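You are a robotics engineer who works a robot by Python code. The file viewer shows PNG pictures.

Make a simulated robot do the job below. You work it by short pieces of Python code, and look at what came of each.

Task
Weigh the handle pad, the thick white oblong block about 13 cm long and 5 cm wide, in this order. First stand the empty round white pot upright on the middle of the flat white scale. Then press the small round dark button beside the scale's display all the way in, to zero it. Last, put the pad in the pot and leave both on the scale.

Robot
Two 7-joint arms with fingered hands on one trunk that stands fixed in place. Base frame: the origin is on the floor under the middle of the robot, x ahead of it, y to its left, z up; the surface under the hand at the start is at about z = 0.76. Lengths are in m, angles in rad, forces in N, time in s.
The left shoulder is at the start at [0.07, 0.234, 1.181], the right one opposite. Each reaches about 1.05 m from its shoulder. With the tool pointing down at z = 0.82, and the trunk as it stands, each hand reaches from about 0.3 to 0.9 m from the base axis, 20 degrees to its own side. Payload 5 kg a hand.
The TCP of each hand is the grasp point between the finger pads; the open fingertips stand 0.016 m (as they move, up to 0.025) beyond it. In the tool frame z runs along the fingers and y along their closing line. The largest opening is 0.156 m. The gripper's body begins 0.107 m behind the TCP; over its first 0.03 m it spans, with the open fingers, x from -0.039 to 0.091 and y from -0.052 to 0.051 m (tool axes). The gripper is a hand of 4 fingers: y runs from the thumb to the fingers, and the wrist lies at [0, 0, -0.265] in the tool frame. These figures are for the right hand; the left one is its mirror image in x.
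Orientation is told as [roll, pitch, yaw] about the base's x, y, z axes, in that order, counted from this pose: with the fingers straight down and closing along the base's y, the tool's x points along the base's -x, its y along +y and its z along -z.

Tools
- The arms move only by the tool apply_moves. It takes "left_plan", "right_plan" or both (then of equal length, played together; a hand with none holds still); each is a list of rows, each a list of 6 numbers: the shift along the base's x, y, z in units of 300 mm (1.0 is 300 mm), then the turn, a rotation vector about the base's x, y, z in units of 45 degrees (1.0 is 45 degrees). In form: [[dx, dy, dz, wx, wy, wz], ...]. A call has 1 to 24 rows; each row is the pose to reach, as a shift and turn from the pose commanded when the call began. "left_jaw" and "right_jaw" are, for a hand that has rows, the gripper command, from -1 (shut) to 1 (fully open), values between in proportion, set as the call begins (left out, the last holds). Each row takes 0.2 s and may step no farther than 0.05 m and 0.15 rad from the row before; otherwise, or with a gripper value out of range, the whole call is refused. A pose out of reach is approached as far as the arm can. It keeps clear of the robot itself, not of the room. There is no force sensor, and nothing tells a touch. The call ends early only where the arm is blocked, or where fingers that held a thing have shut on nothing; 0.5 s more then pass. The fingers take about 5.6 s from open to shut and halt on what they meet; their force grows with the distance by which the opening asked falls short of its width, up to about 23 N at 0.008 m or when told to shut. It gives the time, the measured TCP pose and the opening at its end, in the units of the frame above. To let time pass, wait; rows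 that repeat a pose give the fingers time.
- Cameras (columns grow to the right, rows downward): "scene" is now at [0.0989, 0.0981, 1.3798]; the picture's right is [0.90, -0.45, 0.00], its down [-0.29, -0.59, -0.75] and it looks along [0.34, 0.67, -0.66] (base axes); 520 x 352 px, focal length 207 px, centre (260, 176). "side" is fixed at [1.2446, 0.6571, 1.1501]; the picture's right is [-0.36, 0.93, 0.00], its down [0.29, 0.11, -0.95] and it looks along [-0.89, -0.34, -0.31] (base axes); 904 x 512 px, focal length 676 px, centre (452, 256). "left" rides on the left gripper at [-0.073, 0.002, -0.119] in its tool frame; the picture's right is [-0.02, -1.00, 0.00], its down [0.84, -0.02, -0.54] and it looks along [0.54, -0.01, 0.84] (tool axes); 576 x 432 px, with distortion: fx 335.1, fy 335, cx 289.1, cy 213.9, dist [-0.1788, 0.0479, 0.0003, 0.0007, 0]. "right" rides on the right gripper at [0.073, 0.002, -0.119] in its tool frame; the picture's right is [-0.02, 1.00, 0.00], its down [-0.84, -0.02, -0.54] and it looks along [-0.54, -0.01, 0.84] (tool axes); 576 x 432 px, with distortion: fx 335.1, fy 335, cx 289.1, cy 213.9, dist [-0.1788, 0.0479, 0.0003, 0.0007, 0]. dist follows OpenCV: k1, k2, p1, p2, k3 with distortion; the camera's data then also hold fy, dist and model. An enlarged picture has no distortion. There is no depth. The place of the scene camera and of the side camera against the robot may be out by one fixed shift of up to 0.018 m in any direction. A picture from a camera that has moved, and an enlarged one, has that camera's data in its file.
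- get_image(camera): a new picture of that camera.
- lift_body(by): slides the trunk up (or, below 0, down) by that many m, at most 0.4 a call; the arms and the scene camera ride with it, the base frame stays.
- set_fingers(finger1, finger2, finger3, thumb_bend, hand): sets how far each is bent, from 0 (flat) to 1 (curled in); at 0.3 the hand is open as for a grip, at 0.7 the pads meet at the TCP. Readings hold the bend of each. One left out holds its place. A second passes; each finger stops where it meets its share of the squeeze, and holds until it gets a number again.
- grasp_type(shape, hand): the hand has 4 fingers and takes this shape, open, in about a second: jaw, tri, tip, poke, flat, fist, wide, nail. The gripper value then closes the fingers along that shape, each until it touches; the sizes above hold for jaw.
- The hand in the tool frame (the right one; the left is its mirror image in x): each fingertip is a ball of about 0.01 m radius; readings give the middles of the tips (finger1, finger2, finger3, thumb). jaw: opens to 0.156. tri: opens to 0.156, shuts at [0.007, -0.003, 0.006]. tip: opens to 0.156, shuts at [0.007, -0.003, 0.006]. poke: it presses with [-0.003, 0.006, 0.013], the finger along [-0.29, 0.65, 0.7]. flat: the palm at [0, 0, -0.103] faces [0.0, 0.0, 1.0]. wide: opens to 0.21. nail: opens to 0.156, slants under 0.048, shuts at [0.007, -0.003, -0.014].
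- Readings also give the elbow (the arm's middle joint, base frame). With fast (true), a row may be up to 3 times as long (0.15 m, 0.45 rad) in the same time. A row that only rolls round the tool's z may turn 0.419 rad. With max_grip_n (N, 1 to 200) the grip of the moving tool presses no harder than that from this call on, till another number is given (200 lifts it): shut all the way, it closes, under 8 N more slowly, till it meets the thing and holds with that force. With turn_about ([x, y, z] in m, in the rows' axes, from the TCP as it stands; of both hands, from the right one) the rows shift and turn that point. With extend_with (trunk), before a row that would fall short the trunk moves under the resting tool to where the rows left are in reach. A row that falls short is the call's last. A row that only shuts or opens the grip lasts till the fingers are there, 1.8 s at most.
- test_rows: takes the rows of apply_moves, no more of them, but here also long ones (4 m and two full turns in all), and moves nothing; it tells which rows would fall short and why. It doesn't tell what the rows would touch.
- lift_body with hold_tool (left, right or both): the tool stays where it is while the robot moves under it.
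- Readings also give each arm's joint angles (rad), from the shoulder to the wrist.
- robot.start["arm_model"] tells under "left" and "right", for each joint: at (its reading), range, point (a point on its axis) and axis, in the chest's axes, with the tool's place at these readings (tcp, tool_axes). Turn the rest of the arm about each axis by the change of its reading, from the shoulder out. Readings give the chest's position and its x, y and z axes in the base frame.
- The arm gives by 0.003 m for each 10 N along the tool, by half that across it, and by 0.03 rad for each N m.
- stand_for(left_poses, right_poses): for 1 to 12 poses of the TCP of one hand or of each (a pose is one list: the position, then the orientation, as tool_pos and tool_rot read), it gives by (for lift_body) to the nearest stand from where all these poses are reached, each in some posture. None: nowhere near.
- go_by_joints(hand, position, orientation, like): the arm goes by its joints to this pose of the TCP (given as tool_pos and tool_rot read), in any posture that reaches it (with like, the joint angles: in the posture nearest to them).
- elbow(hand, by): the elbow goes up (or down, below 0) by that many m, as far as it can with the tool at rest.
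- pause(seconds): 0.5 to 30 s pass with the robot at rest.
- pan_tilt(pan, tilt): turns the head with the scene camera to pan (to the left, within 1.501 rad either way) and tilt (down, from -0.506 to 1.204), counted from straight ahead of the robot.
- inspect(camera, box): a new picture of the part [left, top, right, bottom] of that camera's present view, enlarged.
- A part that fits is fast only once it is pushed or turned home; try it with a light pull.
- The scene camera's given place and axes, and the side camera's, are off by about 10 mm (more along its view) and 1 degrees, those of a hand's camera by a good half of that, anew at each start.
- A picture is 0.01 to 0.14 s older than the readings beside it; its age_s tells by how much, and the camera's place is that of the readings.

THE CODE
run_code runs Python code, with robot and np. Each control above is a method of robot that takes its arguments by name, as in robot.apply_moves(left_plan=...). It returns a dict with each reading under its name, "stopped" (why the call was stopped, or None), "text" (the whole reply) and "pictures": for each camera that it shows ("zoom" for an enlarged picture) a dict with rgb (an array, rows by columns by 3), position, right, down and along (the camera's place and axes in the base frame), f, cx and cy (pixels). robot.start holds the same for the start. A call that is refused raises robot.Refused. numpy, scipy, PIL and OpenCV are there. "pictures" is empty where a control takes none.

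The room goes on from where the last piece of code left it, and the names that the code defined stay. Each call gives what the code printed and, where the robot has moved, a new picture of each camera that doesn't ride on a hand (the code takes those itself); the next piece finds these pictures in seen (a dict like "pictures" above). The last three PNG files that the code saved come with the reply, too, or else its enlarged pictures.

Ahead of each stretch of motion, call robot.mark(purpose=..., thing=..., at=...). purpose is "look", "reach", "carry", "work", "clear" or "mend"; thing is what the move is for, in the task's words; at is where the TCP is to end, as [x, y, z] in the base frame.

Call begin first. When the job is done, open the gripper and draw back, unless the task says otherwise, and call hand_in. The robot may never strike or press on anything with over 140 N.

Request:
begin()

```text
The code runs in /workdir/runs/start0.
t: 0.0
left_tool_pos: [0.416, 0.5812, 1.0754]
left_tool_rot: [0.0, -0.001, 0.0]
left_finger_gap: 0.1562
left_shape: jaw
left_bend: [0.3, 0.3, 0.3, 0.3]
left_fingertips: [[-0.0223, 0.0875, 0.0063], [0.0222, 0.0881, 0.0053], [0.0218, -0.0874, 0.0061], [-0.0225, -0.0876, 0.0052]]
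left_joint angles: [-1.114, 1.36, 1.555, 1.707, -1.609, 2.011, -1.655]
left_elbow: [0.0345, 0.5863, 1.1623]
right_tool_pos: [0.6108, 0.0843, 1.0528]
right_tool_rot: [-0.002, 0.0, 0.001]
right_finger_gap: 0.1556
right_shape: jaw
right_bend: [0.3, 0.3, 0.3, 0.3]
right_fingertips: [[0.0215, 0.0871, 0.0065], [-0.0221, 0.0865, 0.0065], [-0.0223, -0.0864, 0.0059], [0.0222, -0.0865, 0.0052]]
right_joint angles: [1.419, 0.169, -1.1, 1.566, 1.403, -2.011, -0.248]
right_elbow: [0.4196, -0.2644, 1.1393]
trunk travel left (down, up): [-0.566, 0.374]
chest position: [0.0007, 0.0013, 1.1799]
chest axes: [[1.0, 0.0, -0.0001], [0.0, 1.0, -0.0003], [0.0001, 0.0003, 1.0]]
head pan, tilt: [1.108, 0.717]
at 0 s; pictures: scene, side
```

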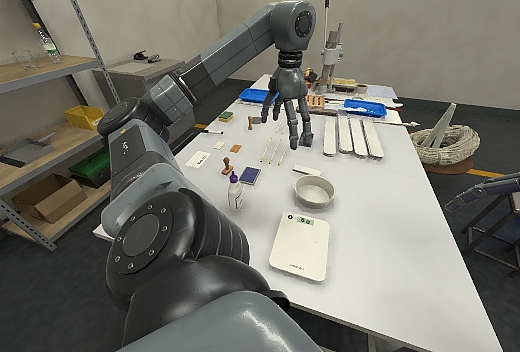

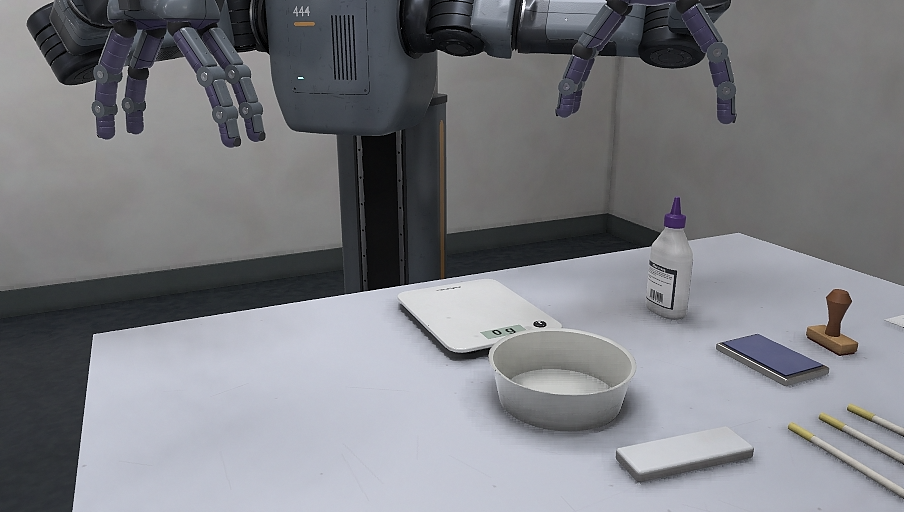

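```python
import numpy as np, cv2, json
from PIL import Image
S=robot.start
print(S.keys())
for k,v in S['pictures'].items():
    print(k,{a:(b if a!='rgb' else b.shape) for a,b in v.items()})
print(S['arm_model'])
def save(p,name,sc=1):
    im=Image.fromarray(np.asarray(p['rgb']).astype(np.uint8))
    if sc!=1: im=im.resize((int(im.width*sc),int(im.height*sc)),Image.LANCZOS)
    im.save(name)
L0=robot.get_image(camera='left')['pictures']; print(L0.keys())
L0=L0['left']; print({a:(b if a!='rgb' else b.shape) for a,b in L0.items()})
R0=robot.get_image(camera='right')['pictures']['right']
save(L0,'l0.png',1.6); save(R0,'r0.png',1.6)
Z0=robot.inspect(camera='scene',box=[240,150,380,290])['pictures']['zoom']
print({a:(b if a!='rgb' else b.shape) for a,b in Z0.items()})
save(Z0,'z0.png')
```

```text
dict_keys(['stopped', 'text', 't', 'left_tool_pos', 'left_tool_rot', 'left_finger_gap', 'left_shape', 'left_bend', 'left_fingertips', 'left_joint angles', 'left_elbow', 'right_tool_pos', 'right_tool_rot', 'right_finger_gap', 'right_shape', 'right_bend', 'right_fingertips', 'right_joint angles', 'right_elbow', 'trunk travel left (down, up)', 'chest position', 'chest axes', 'head pan, tilt', 'pictures', 'arm_model'])
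scene {'position': array([0.0989, 0.0981, 1.3798]), 'right': array([ 0.895, -0.446,  0.   ]), 'down': array([-0.2933, -0.5886, -0.7533]), 'along': array([ 0.336 ,  0.6743, -0.6576]), 'f': 207.1, 'cx': 260.0, 'cy': 176.0, 'age_s': 0.026, 'rgb': (352, 520, 3)}
right {'position': array([0.5383, 0.0853, 1.1716]), 'right': array([ 2.430e-02,  9.997e-01, -9.000e-04]), 'down': array([ 0.8384, -0.02  ,  0.5447]), 'along': array([ 0.5445, -0.0139, -0.8387]), 'f': 335.1, 'cx': 289.1, 'cy': 213.9, 'fy': 335.0, 'dist': array([-0.1788,  0.0479,  0.0003,  0.0007,  0.    ]), 'model': 'radial', 'age_s': 0.04, 'rgb': (432, 576, 3)}
left {'position': array([0.4901, 0.5816, 1.1952]), 'right': array([ 2.370e-02, -9.997e-01,  3.000e-04]), 'down': array([-0.8389, -0.0196,  0.5441]), 'along': array([-0.5439, -0.0131, -0.8391]), 'f': 335.1, 'cx': 289.1, 'cy': 213.9, 'fy': 335.0, 'dist': array([-0.1788,  0.0479,  0.0003,  0.0007,  0.    ]), 'model': 'radial', 'age_s': 0.018, 'rgb': (432, 576, 3)}
side {'position': array([1.2446, 0.6571, 1.1501]), 'right': array([-0.3571,  0.9341,  0.    ]), 'down': array([ 0.2918,  0.1116, -0.9499]), 'along': array([-0.8873, -0.3392, -0.3124]), 'f': 675.7, 'cx': 452.0, 'cy': 256.0, 'age_s': 0.1, 'rgb': (512, 904, 3)}
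{'left': {'at': [-1.11387, 1.35891, 1.55422, 1.70711, -1.60972, 2.00992, -1.65422], 'range': [[-1.15192, 2.96706], [-0.40143, 2.56563], [-2.56563, 2.56563], [0.03491, 2.51327], [-2.86234, 2.86234], [-2.00713, 2.00713], [-3.00197, 3.00197]], 'point': [[0.0698, 0.1567, 0.0001], [0.0698, 0.2333, 0.0002], [0.05, 0.3363, -0.0096], [0.0326, 0.5837, -0.0187], [0.1524, 0.6267, 0.0377], [0.4172, 0.5807, 0.1599], [0.4172, 0.5807, 0.1049]], 'axis': [[0.0, -1.0, -0.0003], [0.4413, 0.0002, -0.8974], [0.1886, -0.9777, 0.0925], [0.4268, -0.0032, -0.9044], [-0.9019, -0.0753, -0.4253], [-0.0833, 0.9965, 0.0002], [-0.0002, -0.0002, 1.0]], 'slides': [False, False, False, False, False, False, False], 'tcp': [0.4172, 0.5807, -0.1047], 'tool_axes': [[-1.0, 0.0001, -0.0002], [0.0001, 1.0, 0.0002], [0.0002, 0.0002, -1.0]]}, 'right': {'at': [1.4193, 0.1693, -1.09973, 1.56591, 1.40324, -2.0101, -0.24731], 'range': [[-1.15192, 2.96706], [-0.40143, 2.56563], [-2.56563, 2.56563], [0.03491, 2.51327], [-2.86234, 2.86234], [-2.00713, 2.00713], [-3.00197, 3.00197]], 'point': [[0.0698, -0.1573, 0.0], [0.0698, -0.2339, 0.0], [0.1726, -0.2517, -0.0156], [0.4194, -0.2643, -0.0382], [0.4813, -0.1513, 0.0144], [0.6108, 0.0842, 0.1367], [0.6108, 0.0842, 0.0817]], 'axis': [[0.0, -1.0, -0.0003], [-0.1508, 0.0003, -0.9886], [0.9744, -0.1685, -0.1487], [0.0587, -0.4476, 0.8923], [0.2216, 0.8774, 0.4255], [0.9695, -0.245, 0.0002], [0.0003, 0.0003, -1.0]], 'slides': [False, False, False, False, False, False, False], 'tcp': [0.6108, 0.0843, -0.1279], 'tool_axes': [[-1.0, 0.0001, -0.0003], [0.0001, 1.0, 0.0003], [0.0003, 0.0003, -1.0]]}}
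dict_keys(['left'])
{'position': array([0.4901, 0.5816, 1.1952]), 'right': array([ 2.370e-02, -9.997e-01,  3.000e-04]), 'down': array([-0.8389, -0.0196,  0.5441]), 'along': array([-0.5439, -0.0131, -0.8391]), 'f': 335.1, 'cx': 289.1, 'cy': 213.9, 'fy': 335.0, 'dist': array([-0.1788,  0.0479,  0.0003,  0.0007,  0.    ]), 'model': 'radial', 'age_s': 0.018, 'rgb': (432, 576, 3)}
{'position': array([0.0989, 0.0981, 1.3798]), 'right': array([ 0.895, -0.446,  0.   ]), 'down': array([-0.2933, -0.5886, -0.7533]), 'along': array([ 0.336 ,  0.6743, -0.6576]), 'f': 520.7, 'cx': 134.3, 'cy': 65.4, 'age_s': 0.026, 'rgb': (352, 520, 3)}
at 0 s; pictures: l0.png, r0.png, z0.png
```

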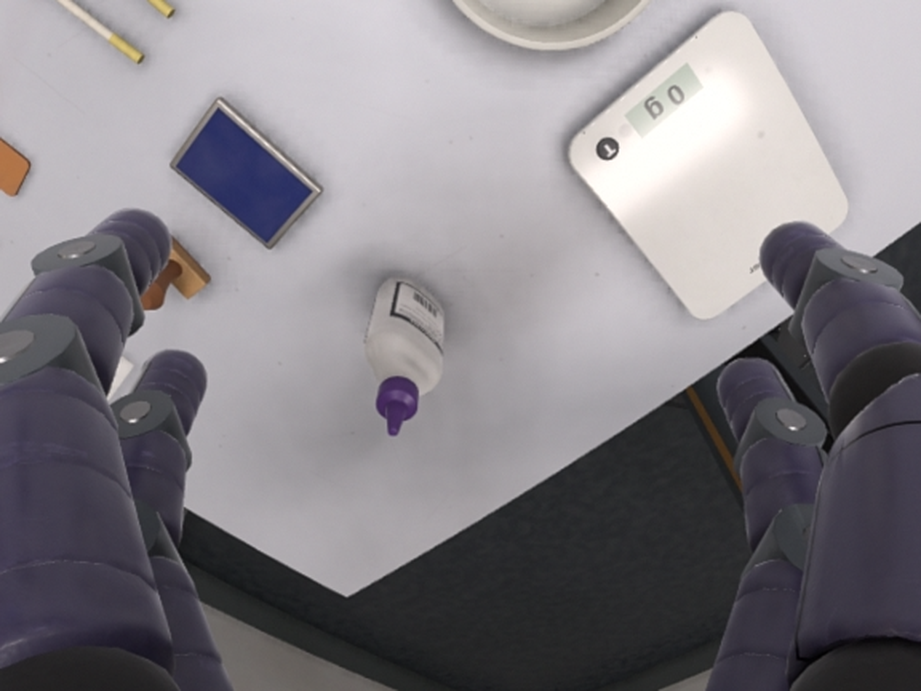

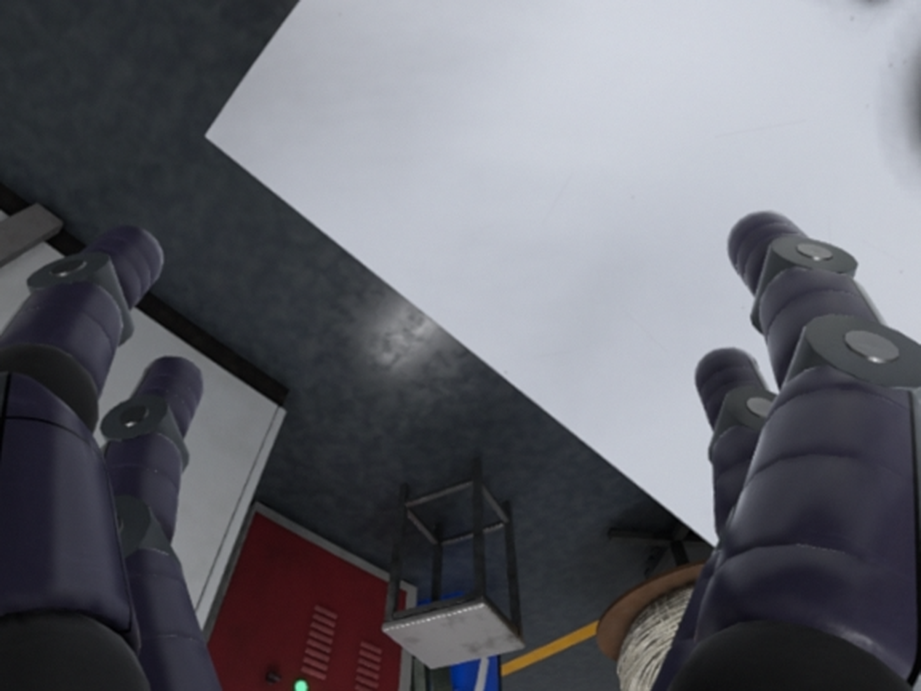

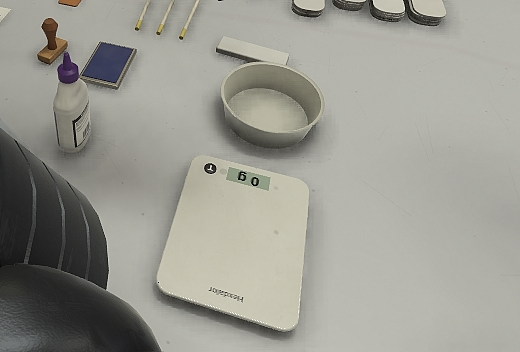

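```python
def zoom(cam,box):
    return robot.inspect(camera=cam,box=box)['pictures']['zoom']
Zs1=zoom('side',[470,310,660,440]); save(Zs1,'a.png')
Zs2=zoom('side',[385,260,585,375]); save(Zs2,'b.png')
Zs3=zoom('side',[595,400,775,500]); save(Zs3,'c.png')
for z in (Zs1,Zs2,Zs3): print({a:(b if a!='rgb' else b.shape) for a,b in z.items()})
```

```text
{'position': array([1.2446, 0.6571, 1.1501]), 'right': array([-0.3571,  0.9341,  0.    ]), 'down': array([ 0.2918,  0.1116, -0.9499]), 'along': array([-0.8873, -0.3392, -0.3124]), 'f': 2661.1, 'cx': 7.0, 'cy': -212.7, 'age_s': 0.1, 'rgb': (512, 904, 3)}
{'position': array([1.2446, 0.6571, 1.1501]), 'right': array([-0.3571,  0.9341,  0.    ]), 'down': array([ 0.2918,  0.1116, -0.9499]), 'along': array([-0.8873, -0.3392, -0.3124]), 'f': 3008.2, 'cx': 305.1, 'cy': -17.8, 'age_s': 0.1, 'rgb': (512, 904, 3)}
{'position': array([1.2446, 0.6571, 1.1501]), 'right': array([-0.3571,  0.9341,  0.    ]), 'down': array([ 0.2918,  0.1116, -0.9499]), 'along': array([-0.8873, -0.3392, -0.3124]), 'f': 3393.4, 'cx': -718.2, 'cy': -718.3, 'age_s': 0.1, 'rgb': (512, 904, 3)}
at 0 s; pictures: a.png, b.png, c.png
```

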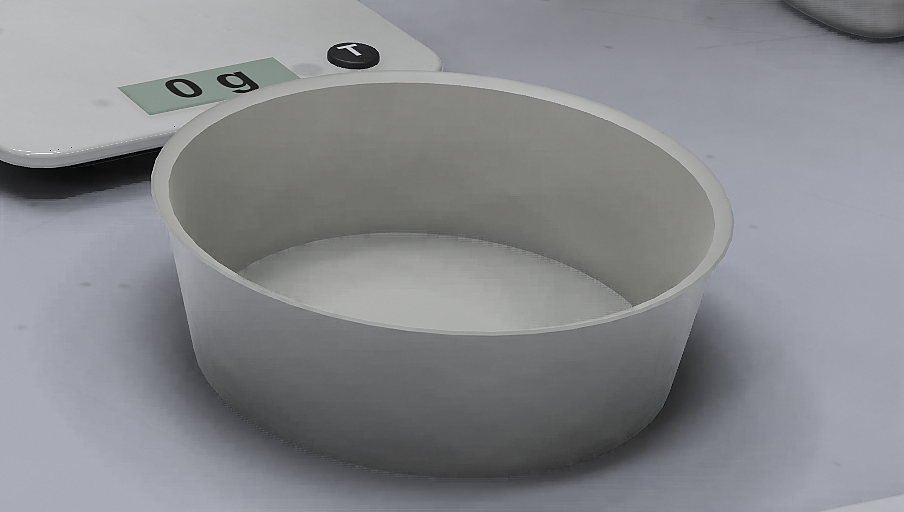

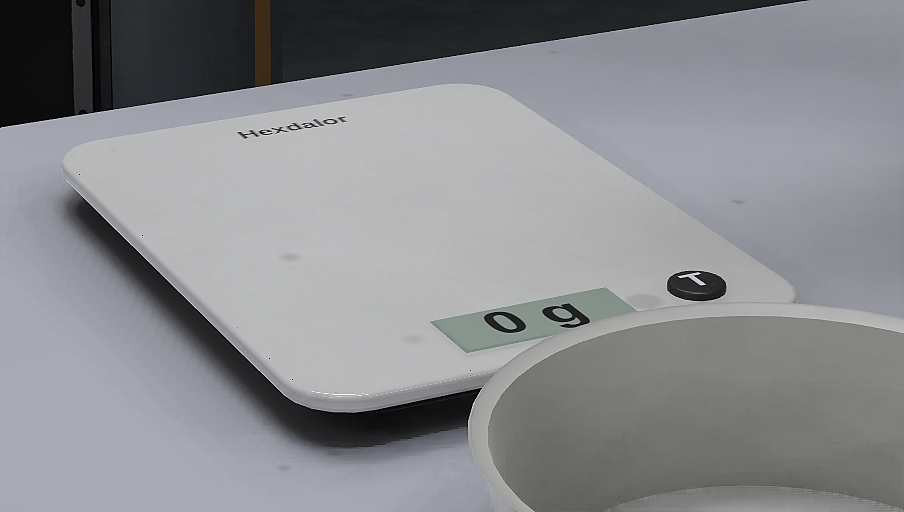

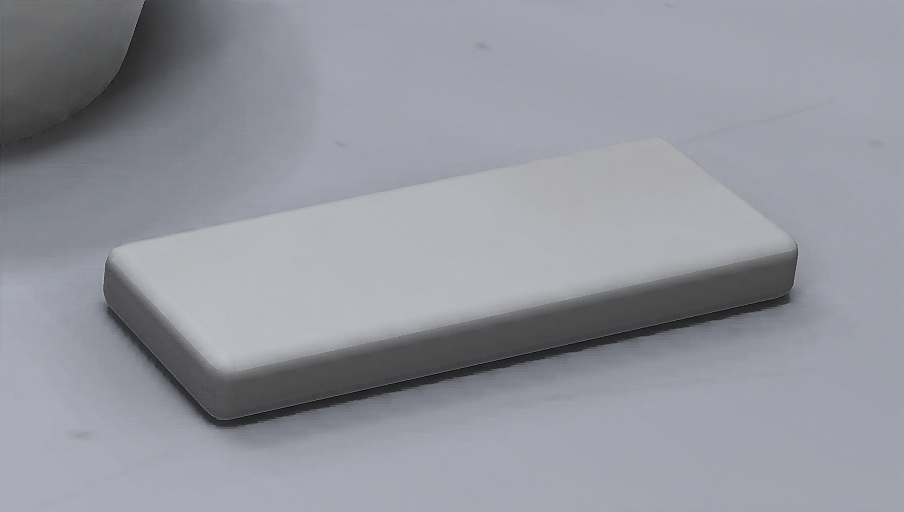

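```python
Zc1=zoom('scene',[270,155,358,215]); save(Zc1,'a2.png',2)
Zc2=zoom('scene',[240,205,358,285]); save(Zc2,'b2.png',2)
Zl1=zoom('left',[270,0,570,225]); save(Zl1,'c2.png',1.6)
for z in (Zc1,Zc2,Zl1): print({a:(b if a!='rgb' else b.shape) for a,b in z.items()})
```

```text
{'position': array([0.0989, 0.0981, 1.3798]), 'right': array([ 0.895, -0.446,  0.   ]), 'down': array([-0.2933, -0.5886, -0.7533]), 'along': array([ 0.336 ,  0.6743, -0.6576]), 'f': 1214.9, 'cx': -56.8, 'cy': 123.2, 'age_s': 0.026, 'rgb': (352, 520, 3)}
{'position': array([0.0989, 0.0981, 1.3798]), 'right': array([ 0.895, -0.446,  0.   ]), 'down': array([-0.2933, -0.5886, -0.7533]), 'along': array([ 0.336 ,  0.6743, -0.6576]), 'f': 911.2, 'cx': 88.4, 'cy': -127.6, 'age_s': 0.026, 'rgb': (352, 520, 3)}
{'position': array([0.4901, 0.5816, 1.1952]), 'right': array([ 2.370e-02, -9.997e-01,  3.000e-04]), 'down': array([-0.8389, -0.0196,  0.5441]), 'along': array([-0.5439, -0.0131, -0.8391]), 'f': 542.9, 'cx': 33.6, 'cy': 414.3, 'age_s': 0.018, 'rgb': (435, 576, 3)}
at 0 s; pictures: a2.png, b2.png, c2.png
```

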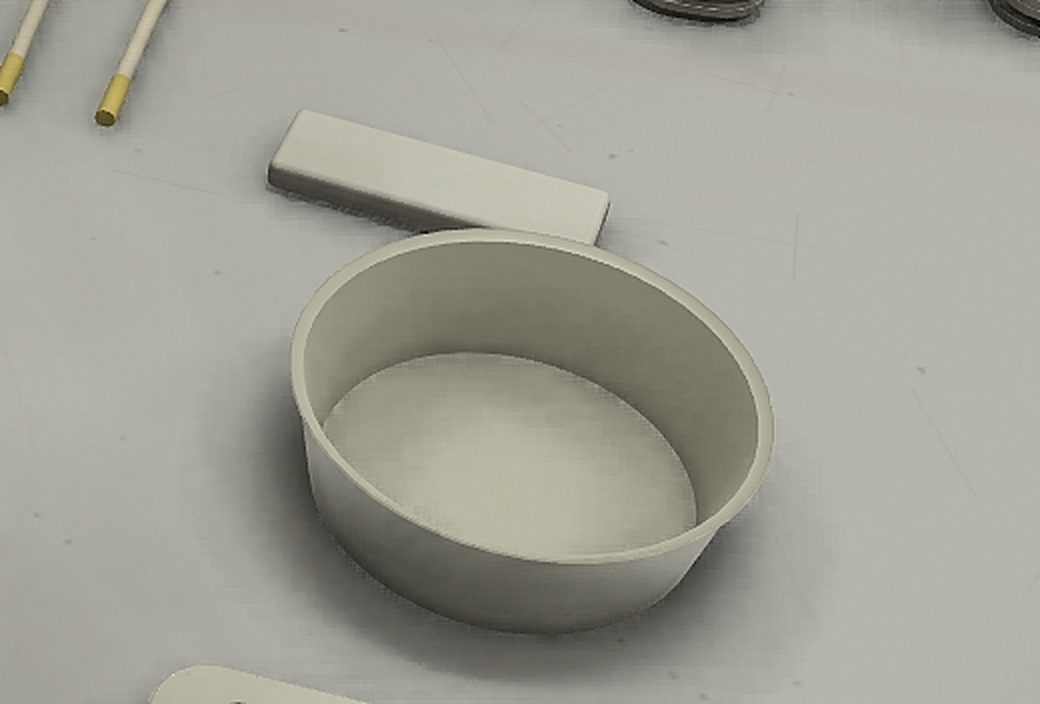

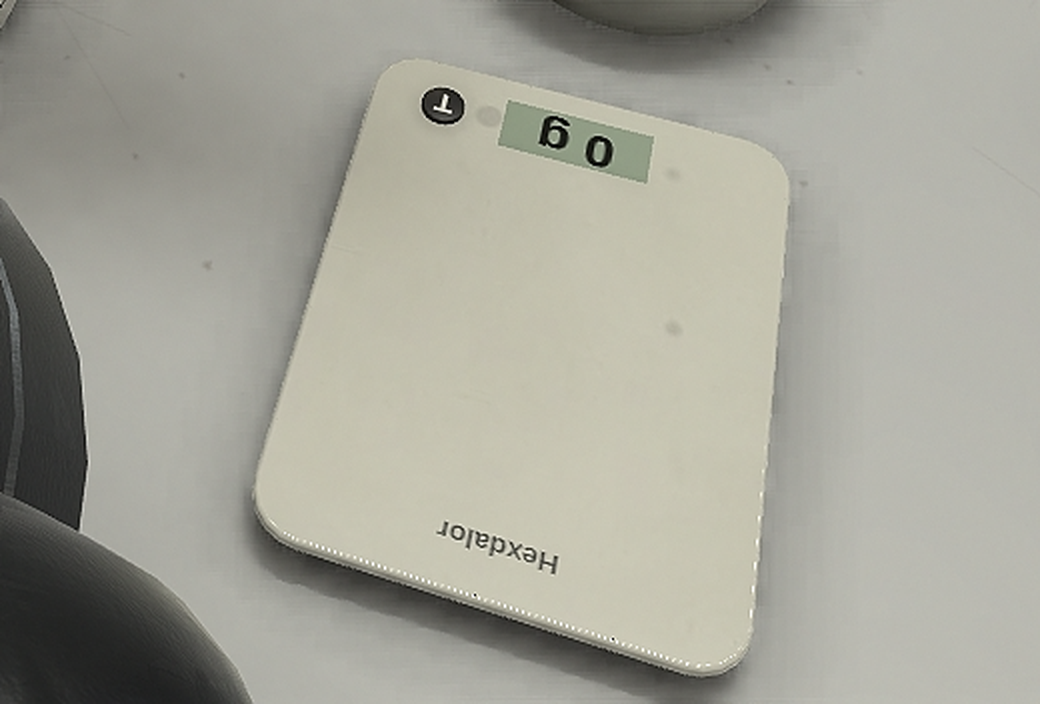

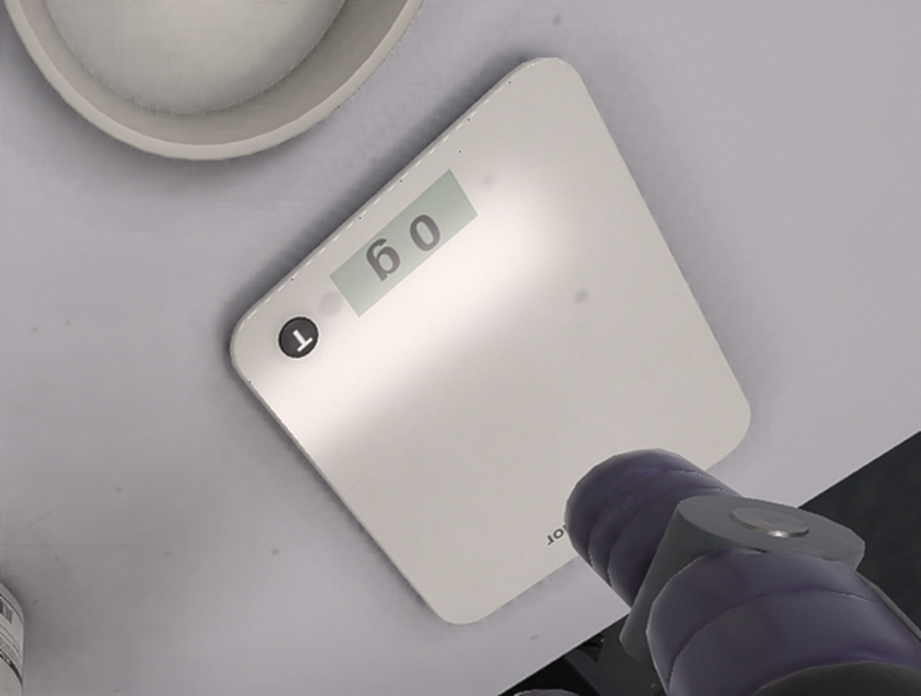

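```python
def ray(p,u,v):
    if 'dist' in p and p.get('dist') is not None:
        K=np.array([[p['f'],0,p['cx']],[0,p.get('fy',p['f']),p['cy']],[0,0,1.]])
        x,y=cv2.undistortPoints(np.array([[[u,v]]],float),K,np.array(p['dist'],float))[0,0]
    else:
        x,y=(u-p['cx'])/p['f'],(v-p['cy'])/p['f']
    d=x*np.array(p['right'])+y*np.array(p['down'])+np.array(p['along'])
    return np.array(p['position'],float),d/np.linalg.norm(d)
def onz(p,u,v,z):
    o,d=ray(p,u,v); return o+d*(z-o[2])/d[2]
def tri(rs):
    A=np.zeros((3,3));b=np.zeros(3)
    for o,d in rs:
        M=np.eye(3)-np.outer(d,d);A+=M;b+=M@o
    x=np.linalg.solve(A,b)
    return x,[round(float(np.linalg.norm(np.cross(x-o,d))),4) for o,d in rs]
def proj(p,X):
    X=np.atleast_2d(X)-p['position']
    x=X@p['right']/(X@p['along']);y=X@p['down']/(X@p['along'])
    if p.get('dist') is not None:
        k1,k2,p1,p2,k3=p['dist'];r2=x*x+y*y
        s=1+k1*r2+k2*r2*r2
        x,y=x*s+2*p1*x*y+p2*(r2+2*x*x),y*s+p1*(r2+2*y*y)+2*p2*x*y
    return np.c_[x*p['f']+p['cx'],y*p.get('fy',p['f'])+p['cy']]
np.set_printoptions(precision=4,suppress=True)
F={'btn':((696,282),(443,104),(298,338)),
'd1':((431,321),(647,183),(477,213)),
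'd2':((606,288),(498,145),(358,316)),
'd3':((466,352),(654,137),(451,169)),
's1':((290,257),(673,328),(581,295)),
's2':((413,339),(673,174),(489,181))}
for k,(a,b,c) in F.items():
    r1=ray(Zs2,*a);r2=ray(Zc2,b[0]/2,b[1]/2);r3=ray(Zl1,c[0]/1.6,c[1]/1.6)
    print(k,tri([r1,r2,r3]),tri([r1,r2])[0],tri([r1,r3])[0],tri([r2,r3])[0])
# fingertips check
from scipy.spatial.transform import Rotation as Rot
R0m=np.diag([-1.,1,-1])
def Rtool(rpy): return Rot.from_euler('xyz',rpy).as_matrix()@R0m
for h in('left','right'):
    T=np.array(S[h+'_tool_pos'])+np.array(S[h+'_fingertips'])@Rtool(S[h+'_tool_rot']).T
    print(h,T,proj(S['pictures']['side'],T),proj(S['pictures']['scene'],T))
Zf1=zoom('side',[540,40,760,150]);save(Zf1,'a.png')
Zf2=zoom('side',[70,50,290,160]);save(Zf2,'b.png')
Zf3=zoom('scene',[240,90,328,160]);save(Zf3,'c.png',2)
```

```text
btn (array([0.4033, 0.4662, 0.7745]), [0.0029, 0.0028, 0.0033]) [0.4066 0.4671 0.7738] [0.3989 0.4641 0.7695] [0.4022 0.4663 0.7796]
d1 (array([0.456 , 0.3978, 0.7726]), [0.0029, 0.0028, 0.0029]) [0.4592 0.3991 0.7719] [0.4528 0.3951 0.7682] [0.4544 0.3984 0.7777]
d2 (array([0.4131, 0.4401, 0.7725]), [0.0029, 0.0028, 0.0032]) [0.4164 0.4412 0.7717] [0.4089 0.4378 0.7675] [0.4119 0.4402 0.7776]
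d3 (array([0.4722, 0.4141, 0.7726]), [0.0031, 0.0031, 0.0031]) [0.4756 0.4157 0.7718] [0.4692 0.4113 0.768 ] [0.4703 0.4145 0.7785]
s1 (array([0.4248, 0.3411, 0.7727]), [0.0038, 0.0034, 0.0035]) [0.4285 0.3425 0.7716] [0.4203 0.3368 0.767 ] [0.423  0.3425 0.7785]
s2 (array([0.4682, 0.3964, 0.7721]), [0.0032, 0.0031, 0.0031]) [0.4716 0.398  0.7713] [0.4651 0.3933 0.7674] [0.4663 0.3971 0.7779]
left [[0.4383 0.6687 1.0691]
 [0.3938 0.6693 1.0701]
 [0.3942 0.4938 1.0693]
 [0.4385 0.4936 1.0702]] [[725.9926 111.9607]
 [726.5536 107.1564]
 [574.2749 102.6101]
 [566.7575 105.1855]] [[274.5159 116.6859]
 [262.7652 118.9837]
 [291.8932 144.9096]
 [305.2048 140.8463]]
right [[ 0.5892  0.1714  1.0461]
 [ 0.6328  0.1708  1.0461]
 [ 0.6332 -0.0021  1.0471]
 [ 0.5887 -0.0022  1.0478]] [[261.3888 128.7285]
 [236.7897 133.6648]
 [115.6161 125.5556]
 [144.1163 120.6537]] [[454.0034 206.7728]
 [465.9802 200.0294]
 [587.3831 271.7401]
 [577.3668 284.7329]]
at 0 s; pictures: a.png, b.png, c.png
```

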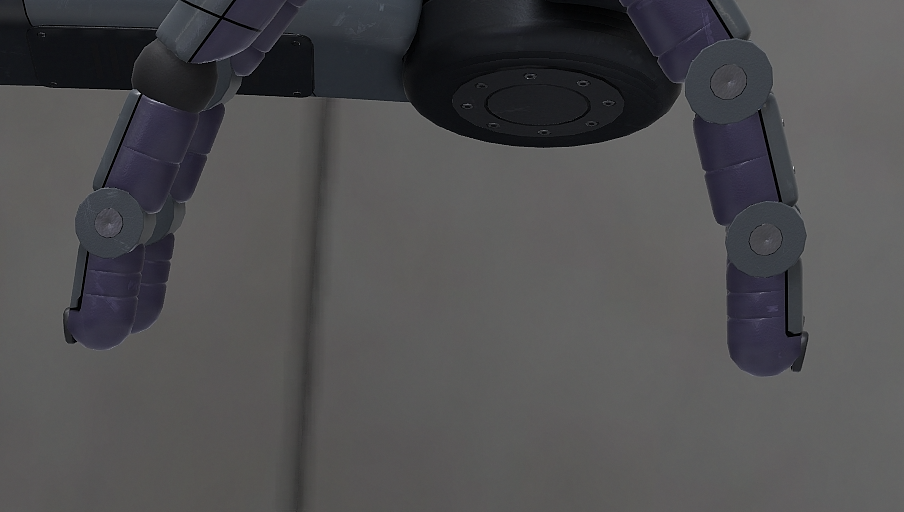

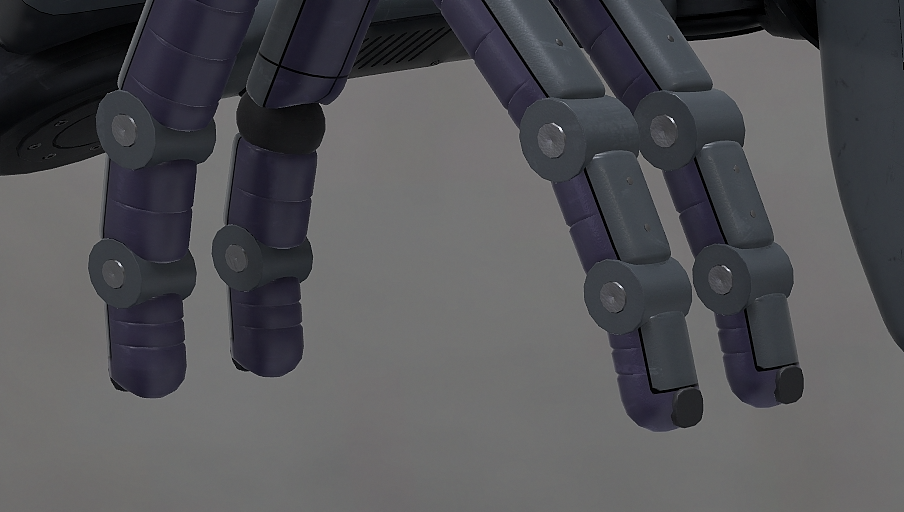

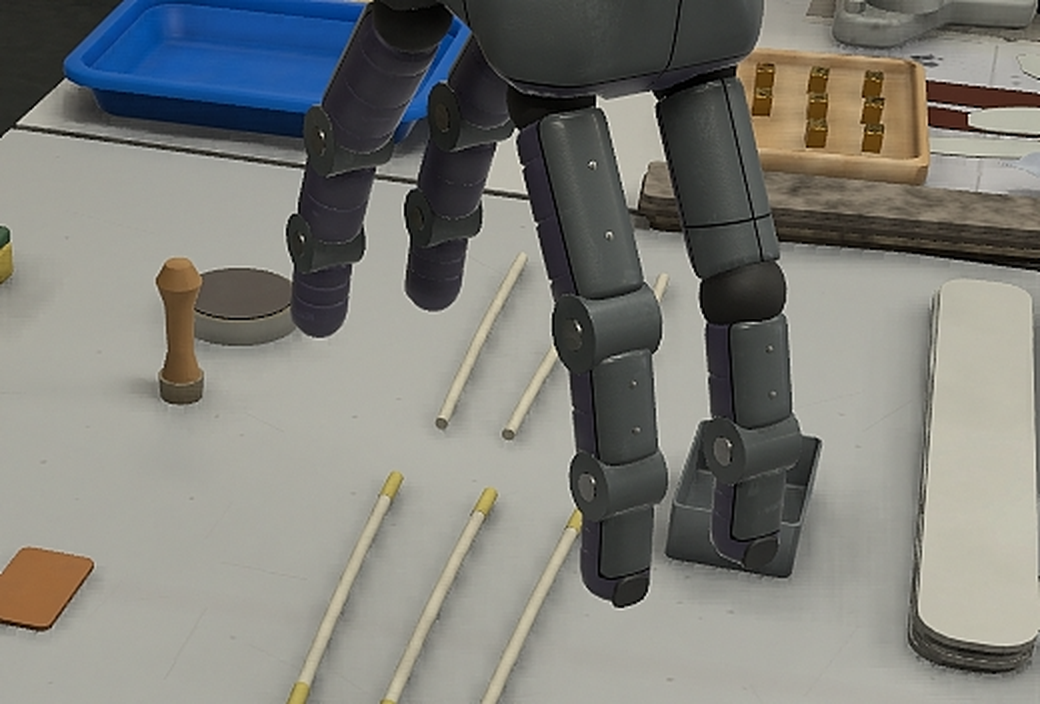

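```python
Zs4=zoom('side',[690,320,904,445]);save(Zs4,'a.png')
Zc4=zoom('scene',[208,145,296,205]);save(Zc4,'b.png',2)
Zl4=zoom('left',[20,0,260,180]);save(Zl4,'c.png',1.6)
```

```text
at 0 s; pictures: a.png, b.png, c.png
```

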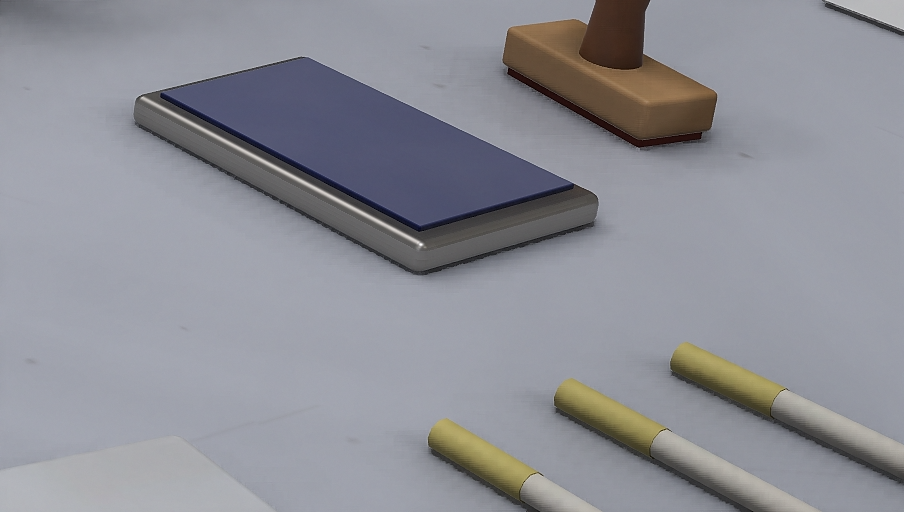

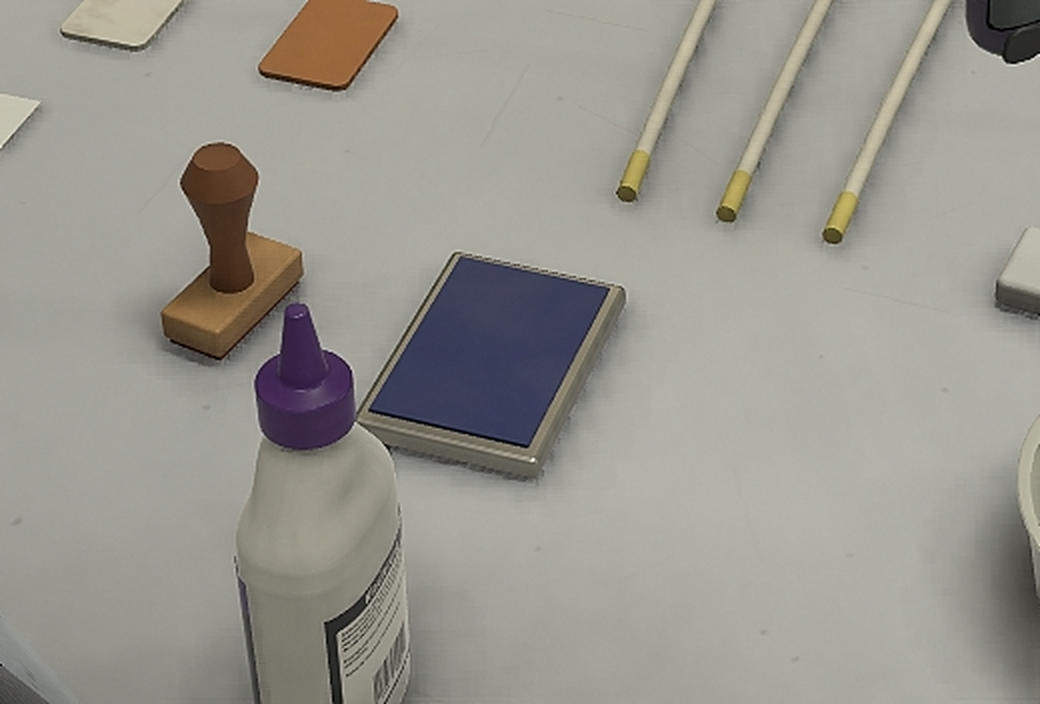

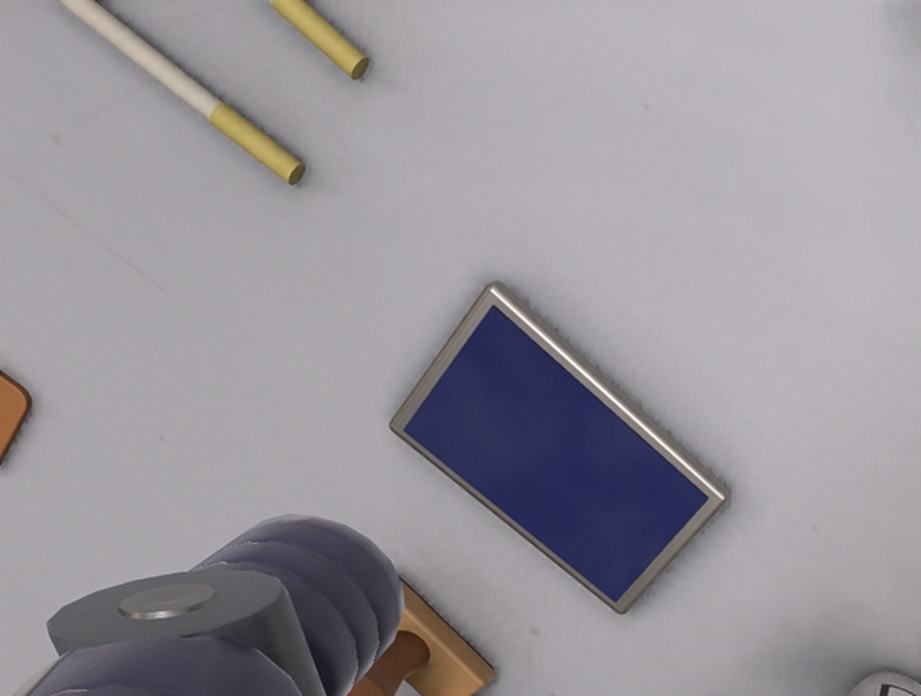

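```python
Zl5=zoom('left',[20,110,220,260]);save(Zl5,'a.png',1.6)
Zl6=zoom('left',[376,120,576,270]);save(Zl6,'b.png',1.6)
Zl7=zoom('left',[150,230,350,380]);save(Zl7,'c.png',1.6)
TL=np.array(S['left_tool_pos'])+np.array(S['left_fingertips'])@Rtool(S['left_tool_rot']).T
print(proj(Zl5,TL)*1.6,proj(Zl6,TL)*1.6)
```

```text
[[ 333.9111  217.3965]
 [ 448.3902  567.8657]
 [1880.6935  587.889 ]
 [2021.0003  256.9042]] [[-1174.2277   176.2575]
 [-1061.5716   521.1457]
 [  347.9232   540.8502]
 [  485.9957   215.1361]]
at 0 s; pictures: a.png, b.png, c.png
```

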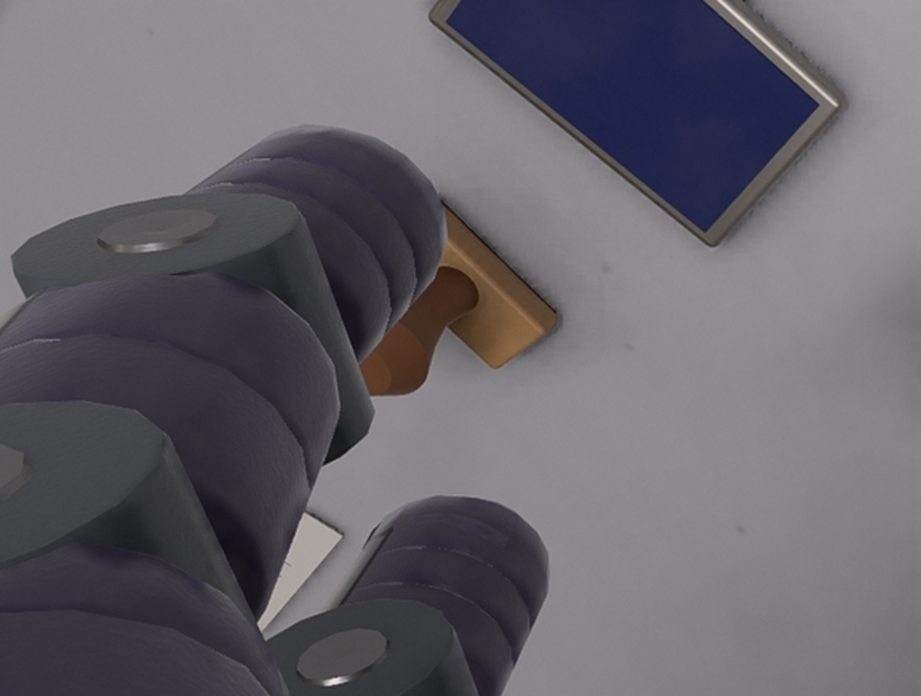

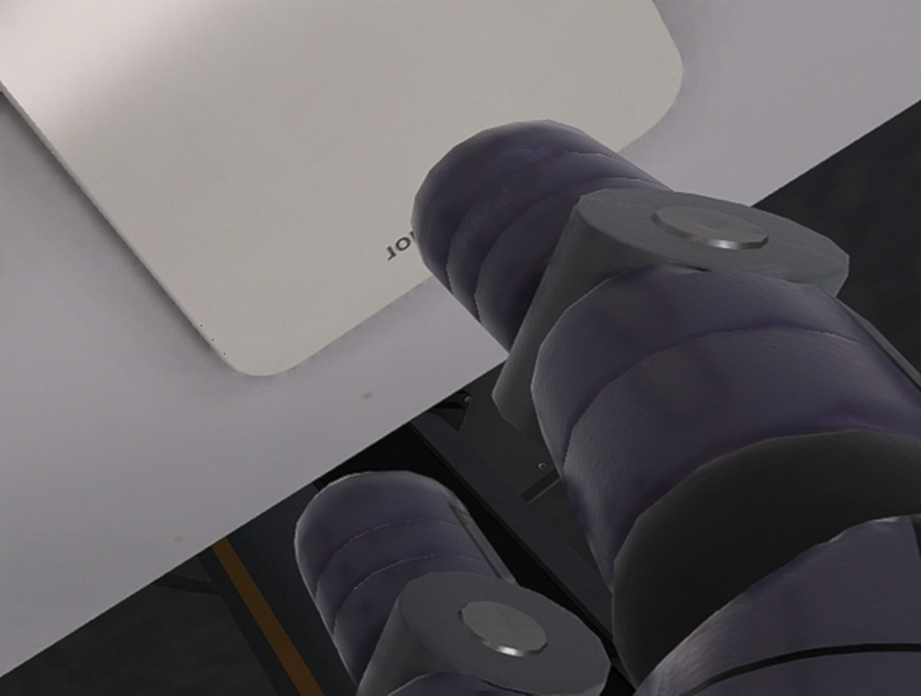

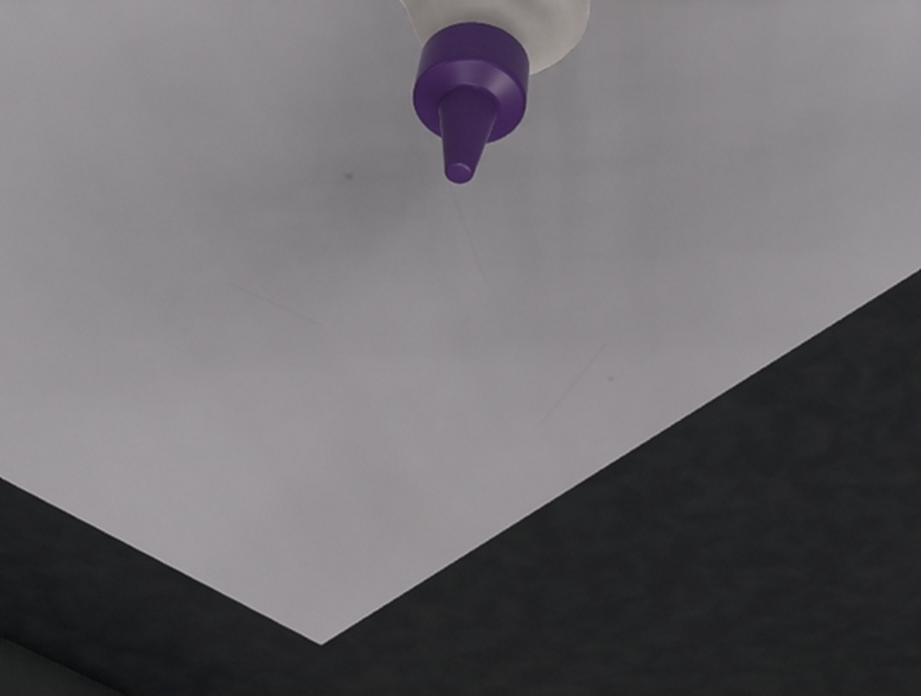

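```python
Zs5=zoom('side',[630,180,790,270]);save(Zs5,'a.png')
Zs6=zoom('side',[40,290,200,380]);save(Zs6,'b.png')
Zr1=zoom('right',[40,50,240,200]);
Zc5=zoom('scene',[60,200,148,260]);
im=Image.new('RGB',(576+520,435));im.paste(Image.fromarray(Zr1['rgb']),(0,0));im.paste(Image.fromarray(Zc5['rgb']),(576,0));im.save('c.png')
```

```text
at 0 s; pictures: a.png, b.png, c.png
```

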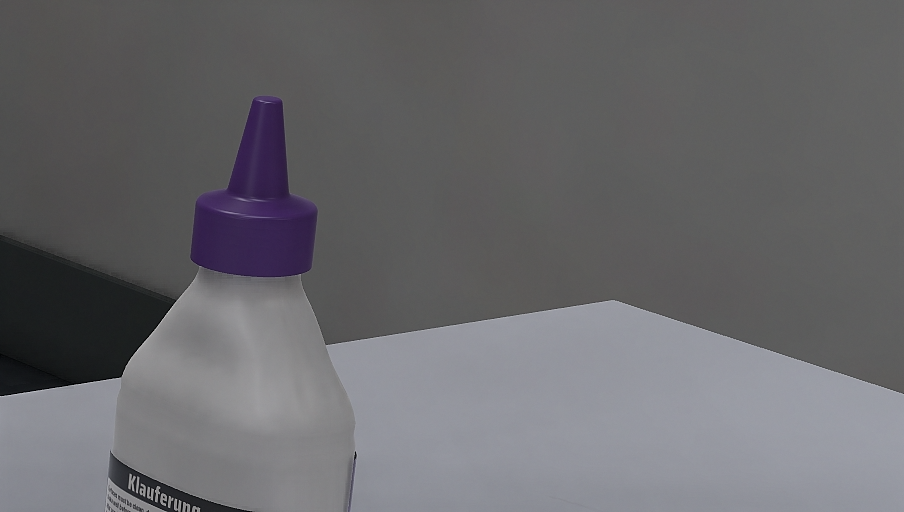

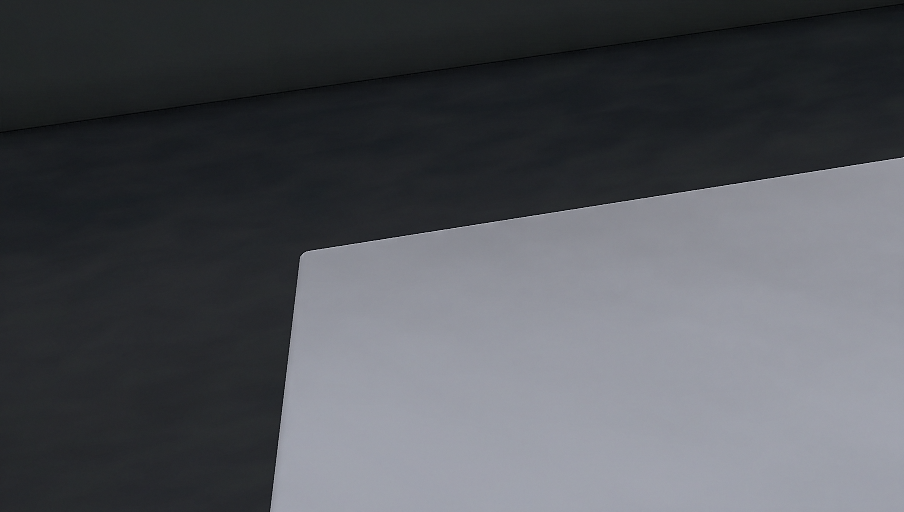

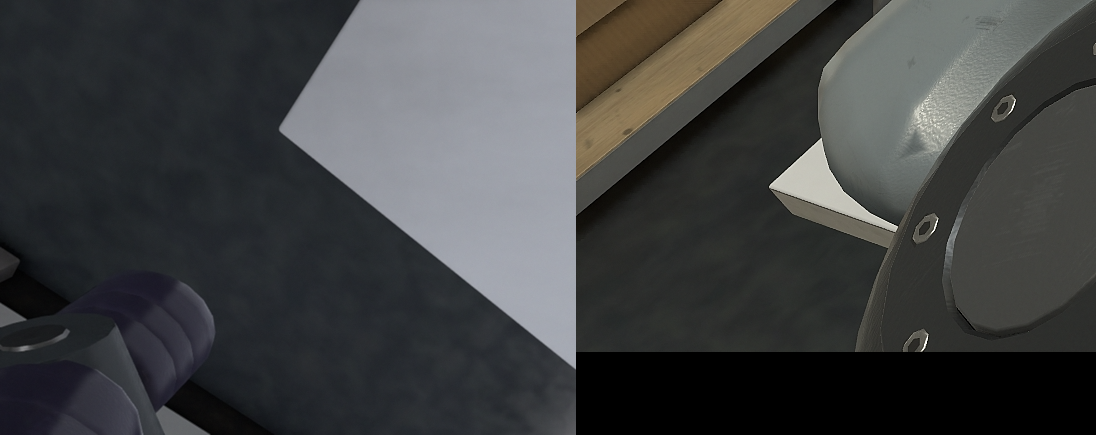

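```python
from scipy.optimize import least_squares
obs=[] # (name, cam, pic, u, v, sigma_px_in_pic)
def add(n,cam,p,uv,sc=1,sg=1.5): obs.append((n,cam,p,(uv[0]+.5)/sc-.5,(uv[1]+.5)/sc-.5,sg/sc))
for k,(a,b,c) in F.items():
    sg=1.5 if k[0]=='d' else 2.5
    add(k,'side',Zs2,a,1,sg);add(k,'scene',Zc2,b,2,sg);add(k,'left',Zl1,c,1.6,sg)
for k,(a,b,c) in {'i1':((160,93),(528,443),(709,497)),'i2':((306,57),(369,408),(615,601)),'i3':((574,184),(461,258),(403,429)),'i4':((420,223),(610,288),(494,306))}.items():
    add(k,'side',Zs4,a,1,2);add(k,'scene',Zc4,b,2,2);add(k,'left',Zl4,c,1.6,2)
add('k1','scene',Zc4,(626,193),2,2);add('k1','left',Zl4,(296,174),1.6,2)
add('k2','scene',Zc4,(726,213),2,2);add('k2','left',Zl4,(360,69),1.6,2)
add('g','side',Zs5,(267,98),1,2);add('g','scene',Zc4,(296,309),2,2);add('g','left',Zl7,(459,173),1.6,2)
add('c1','side',Zs5,(613,300),1,3);add('c1','left',Zl7,(321,645),1.6,3);add('c1','scene',Zc5,(769-576,187),1,2)
TR=np.array(S['right_tool_pos'])+np.array(S['right_fingertips'])@Rtool(S['right_tool_rot']).T
known={}
for i in range(4): known['L%d'%i]=TL[i];known['R%d'%i]=TR[i]
add('L0','side',Zf1,(762,342),1,3);add('L3','side',Zf1,(100,316),1,3);add('L2','side',Zf1,(134,302),1,3)
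for i,uv in enumerate([(760,372),(656,394),(150,363),(270,344)]): add('R%d'%i,'side',Zf2,uv,1,3)
for i,uv in enumerate([(433,283),(320,310),(612,574),(745,537)]): add('L%d'%i,'scene',Zf3,uv,2,3)
add('L0','left',Zl5,(330,232),1.6,10);add('L1','left',Zl5,(460,580),1.6,8);add('L2','left',Zl6,(385,555),1.6,8);add('L3','left',Zl6,(530,225),1.6,10)
cams=['side','scene','left']
def corr(p,c):
    q=dict(p);M=np.array([p['right'],p['down'],p['along']]).T
    U,_,Vt=np.linalg.svd(M);M=U@Vt
    q['position']=np.array(p['position'])+M@c[:3]
    M2=M@Rot.from_rotvec(c[3:6]).as_matrix()
    q['right'],q['down'],q['along']=M2.T
    return q
same=[['d1','d2','d3','s1','s2'],['i1','i2','i3','i4'],['k1','k2']]
def bundle():
    names=sorted({o[0] for o in obs})
    X0=[known[n] if n in known else tri([ray(o[2],o[3],o[4]) for o in obs if o[0]==n])[0] for n in names]
    def res(x):
        C={c:x[6*i:6*i+6] for i,c in enumerate(cams)};P=dict(zip(names,x[18:].reshape(-1,3)))
        r=[]
        for n,c,p,u,v,s in obs: r+=list((proj(corr(p,C[c]),P[n])[0]-(u,v))/s)
        for n in names:
            if n in known: r+=list((P[n]-known[n])/0.001)
        for c in cams:
            k=.5 if c=='left' else 1
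            r+=list(C[c][:3]/(0.01*k))+list(C[c][3:]/(0.015*k))
        for g in same:
            z=np.array([P[n][2] for n in g]);r+=list((z-z.mean())/0.0002)
        return np.array(r)
    s=least_squares(res,np.r_[np.zeros(18),np.ravel(X0)])
    cov=np.linalg.inv(s.jac.T@s.jac);sd=np.sqrt(np.diag(cov))
    C={c:s.x[6*i:6*i+6] for i,c in enumerate(cams)};P=dict(zip(names,s.x[18:].reshape(-1,3)))
    print('cost',s.cost,len(s.fun)-len(s.x));print(C)
    for n,d in zip(names,sd[18:].reshape(-1,3)): print(n,P[n],d, (P[n]-known[n]) if n in known else '')
    for o,r in zip(obs,s.fun[:2*len(obs)].reshape(-1,2)):
        if abs(r).max()>2: print('res',o[0],o[1],r)
    return C,P
C,P=bundle()
```

```text
cost 13.586435624450596 79
{'side': array([ 0.0014, -0.0043,  0.011 ,  0.0037,  0.0036,  0.0024]), 'scene': array([-0.009 , -0.0056, -0.0067, -0.0022,  0.0081, -0.001 ]), 'left': array([-0.0045, -0.0008,  0.0017,  0.0025,  0.0099,  0.0021])}
L0 [0.4383 0.6692 1.0696] [0.0008 0.0007 0.0007] [0.     0.0005 0.0005]
L1 [0.3942 0.6692 1.0701] [0.0008 0.0008 0.0008] [ 0.0004 -0.0001  0.    ]
L2 [0.394  0.4937 1.0696] [0.0008 0.0007 0.0007] [-0.0002 -0.0001  0.0003]
L3 [0.4385 0.4931 1.0698] [0.0007 0.0007 0.0006] [-0.     -0.0005 -0.0004]
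R0 [0.5891 0.1715 1.0464] [0.0009 0.0008 0.0007] [-0.0002  0.0002  0.0003]
R1 [0.6327 0.1709 1.0463] [0.0009 0.0008 0.0007] [-0.0001  0.0001  0.0001]
R2 [ 0.6333 -0.0021  1.0468] [0.0009 0.0009 0.0008] [ 0.0001 -0.0001 -0.0003]
R3 [ 0.5889 -0.0023  1.0472] [0.0009 0.0009 0.0008] [ 0.0002 -0.0001 -0.0006]
btn [0.4029 0.4678 0.781 ] [0.0016 0.001  0.0012] 
c1 [-0.2411  0.7337  0.7618] [0.0034 0.0032 0.0029] 
d1 [0.4552 0.4    0.7792] [0.0015 0.0009 0.001 ] 
d2 [0.4126 0.442  0.7792] [0.0015 0.0009 0.001 ] 
d3 [0.4715 0.4162 0.7792] [0.0014 0.0009 0.001 ] 
g [0.2538 0.6221 0.9362] [0.0012 0.001  0.001 ] 
i1 [0.3616 0.6999 0.7726] [0.0015 0.0011 0.0013] 
i2 [0.3164 0.7445 0.7726] [0.0017 0.0013 0.0013] 
i3 [0.385  0.8137 0.7725] [0.0017 0.0014 0.0013] 
i4 [0.4294 0.7688 0.7726] [0.0016 0.0012 0.0013] 
k1 [0.4686 0.8303 0.7648] [0.0017 0.0018 0.0022] 
k2 [0.4995 0.799  0.7648] [0.0017 0.0017 0.0022] 
s1 [0.424  0.3436 0.7792] [0.0017 0.001  0.001 ] 
s2 [0.4675 0.3987 0.7792] [0.0016 0.001  0.001 ]
at 0 s; pictures: none, as the robot has not moved
```

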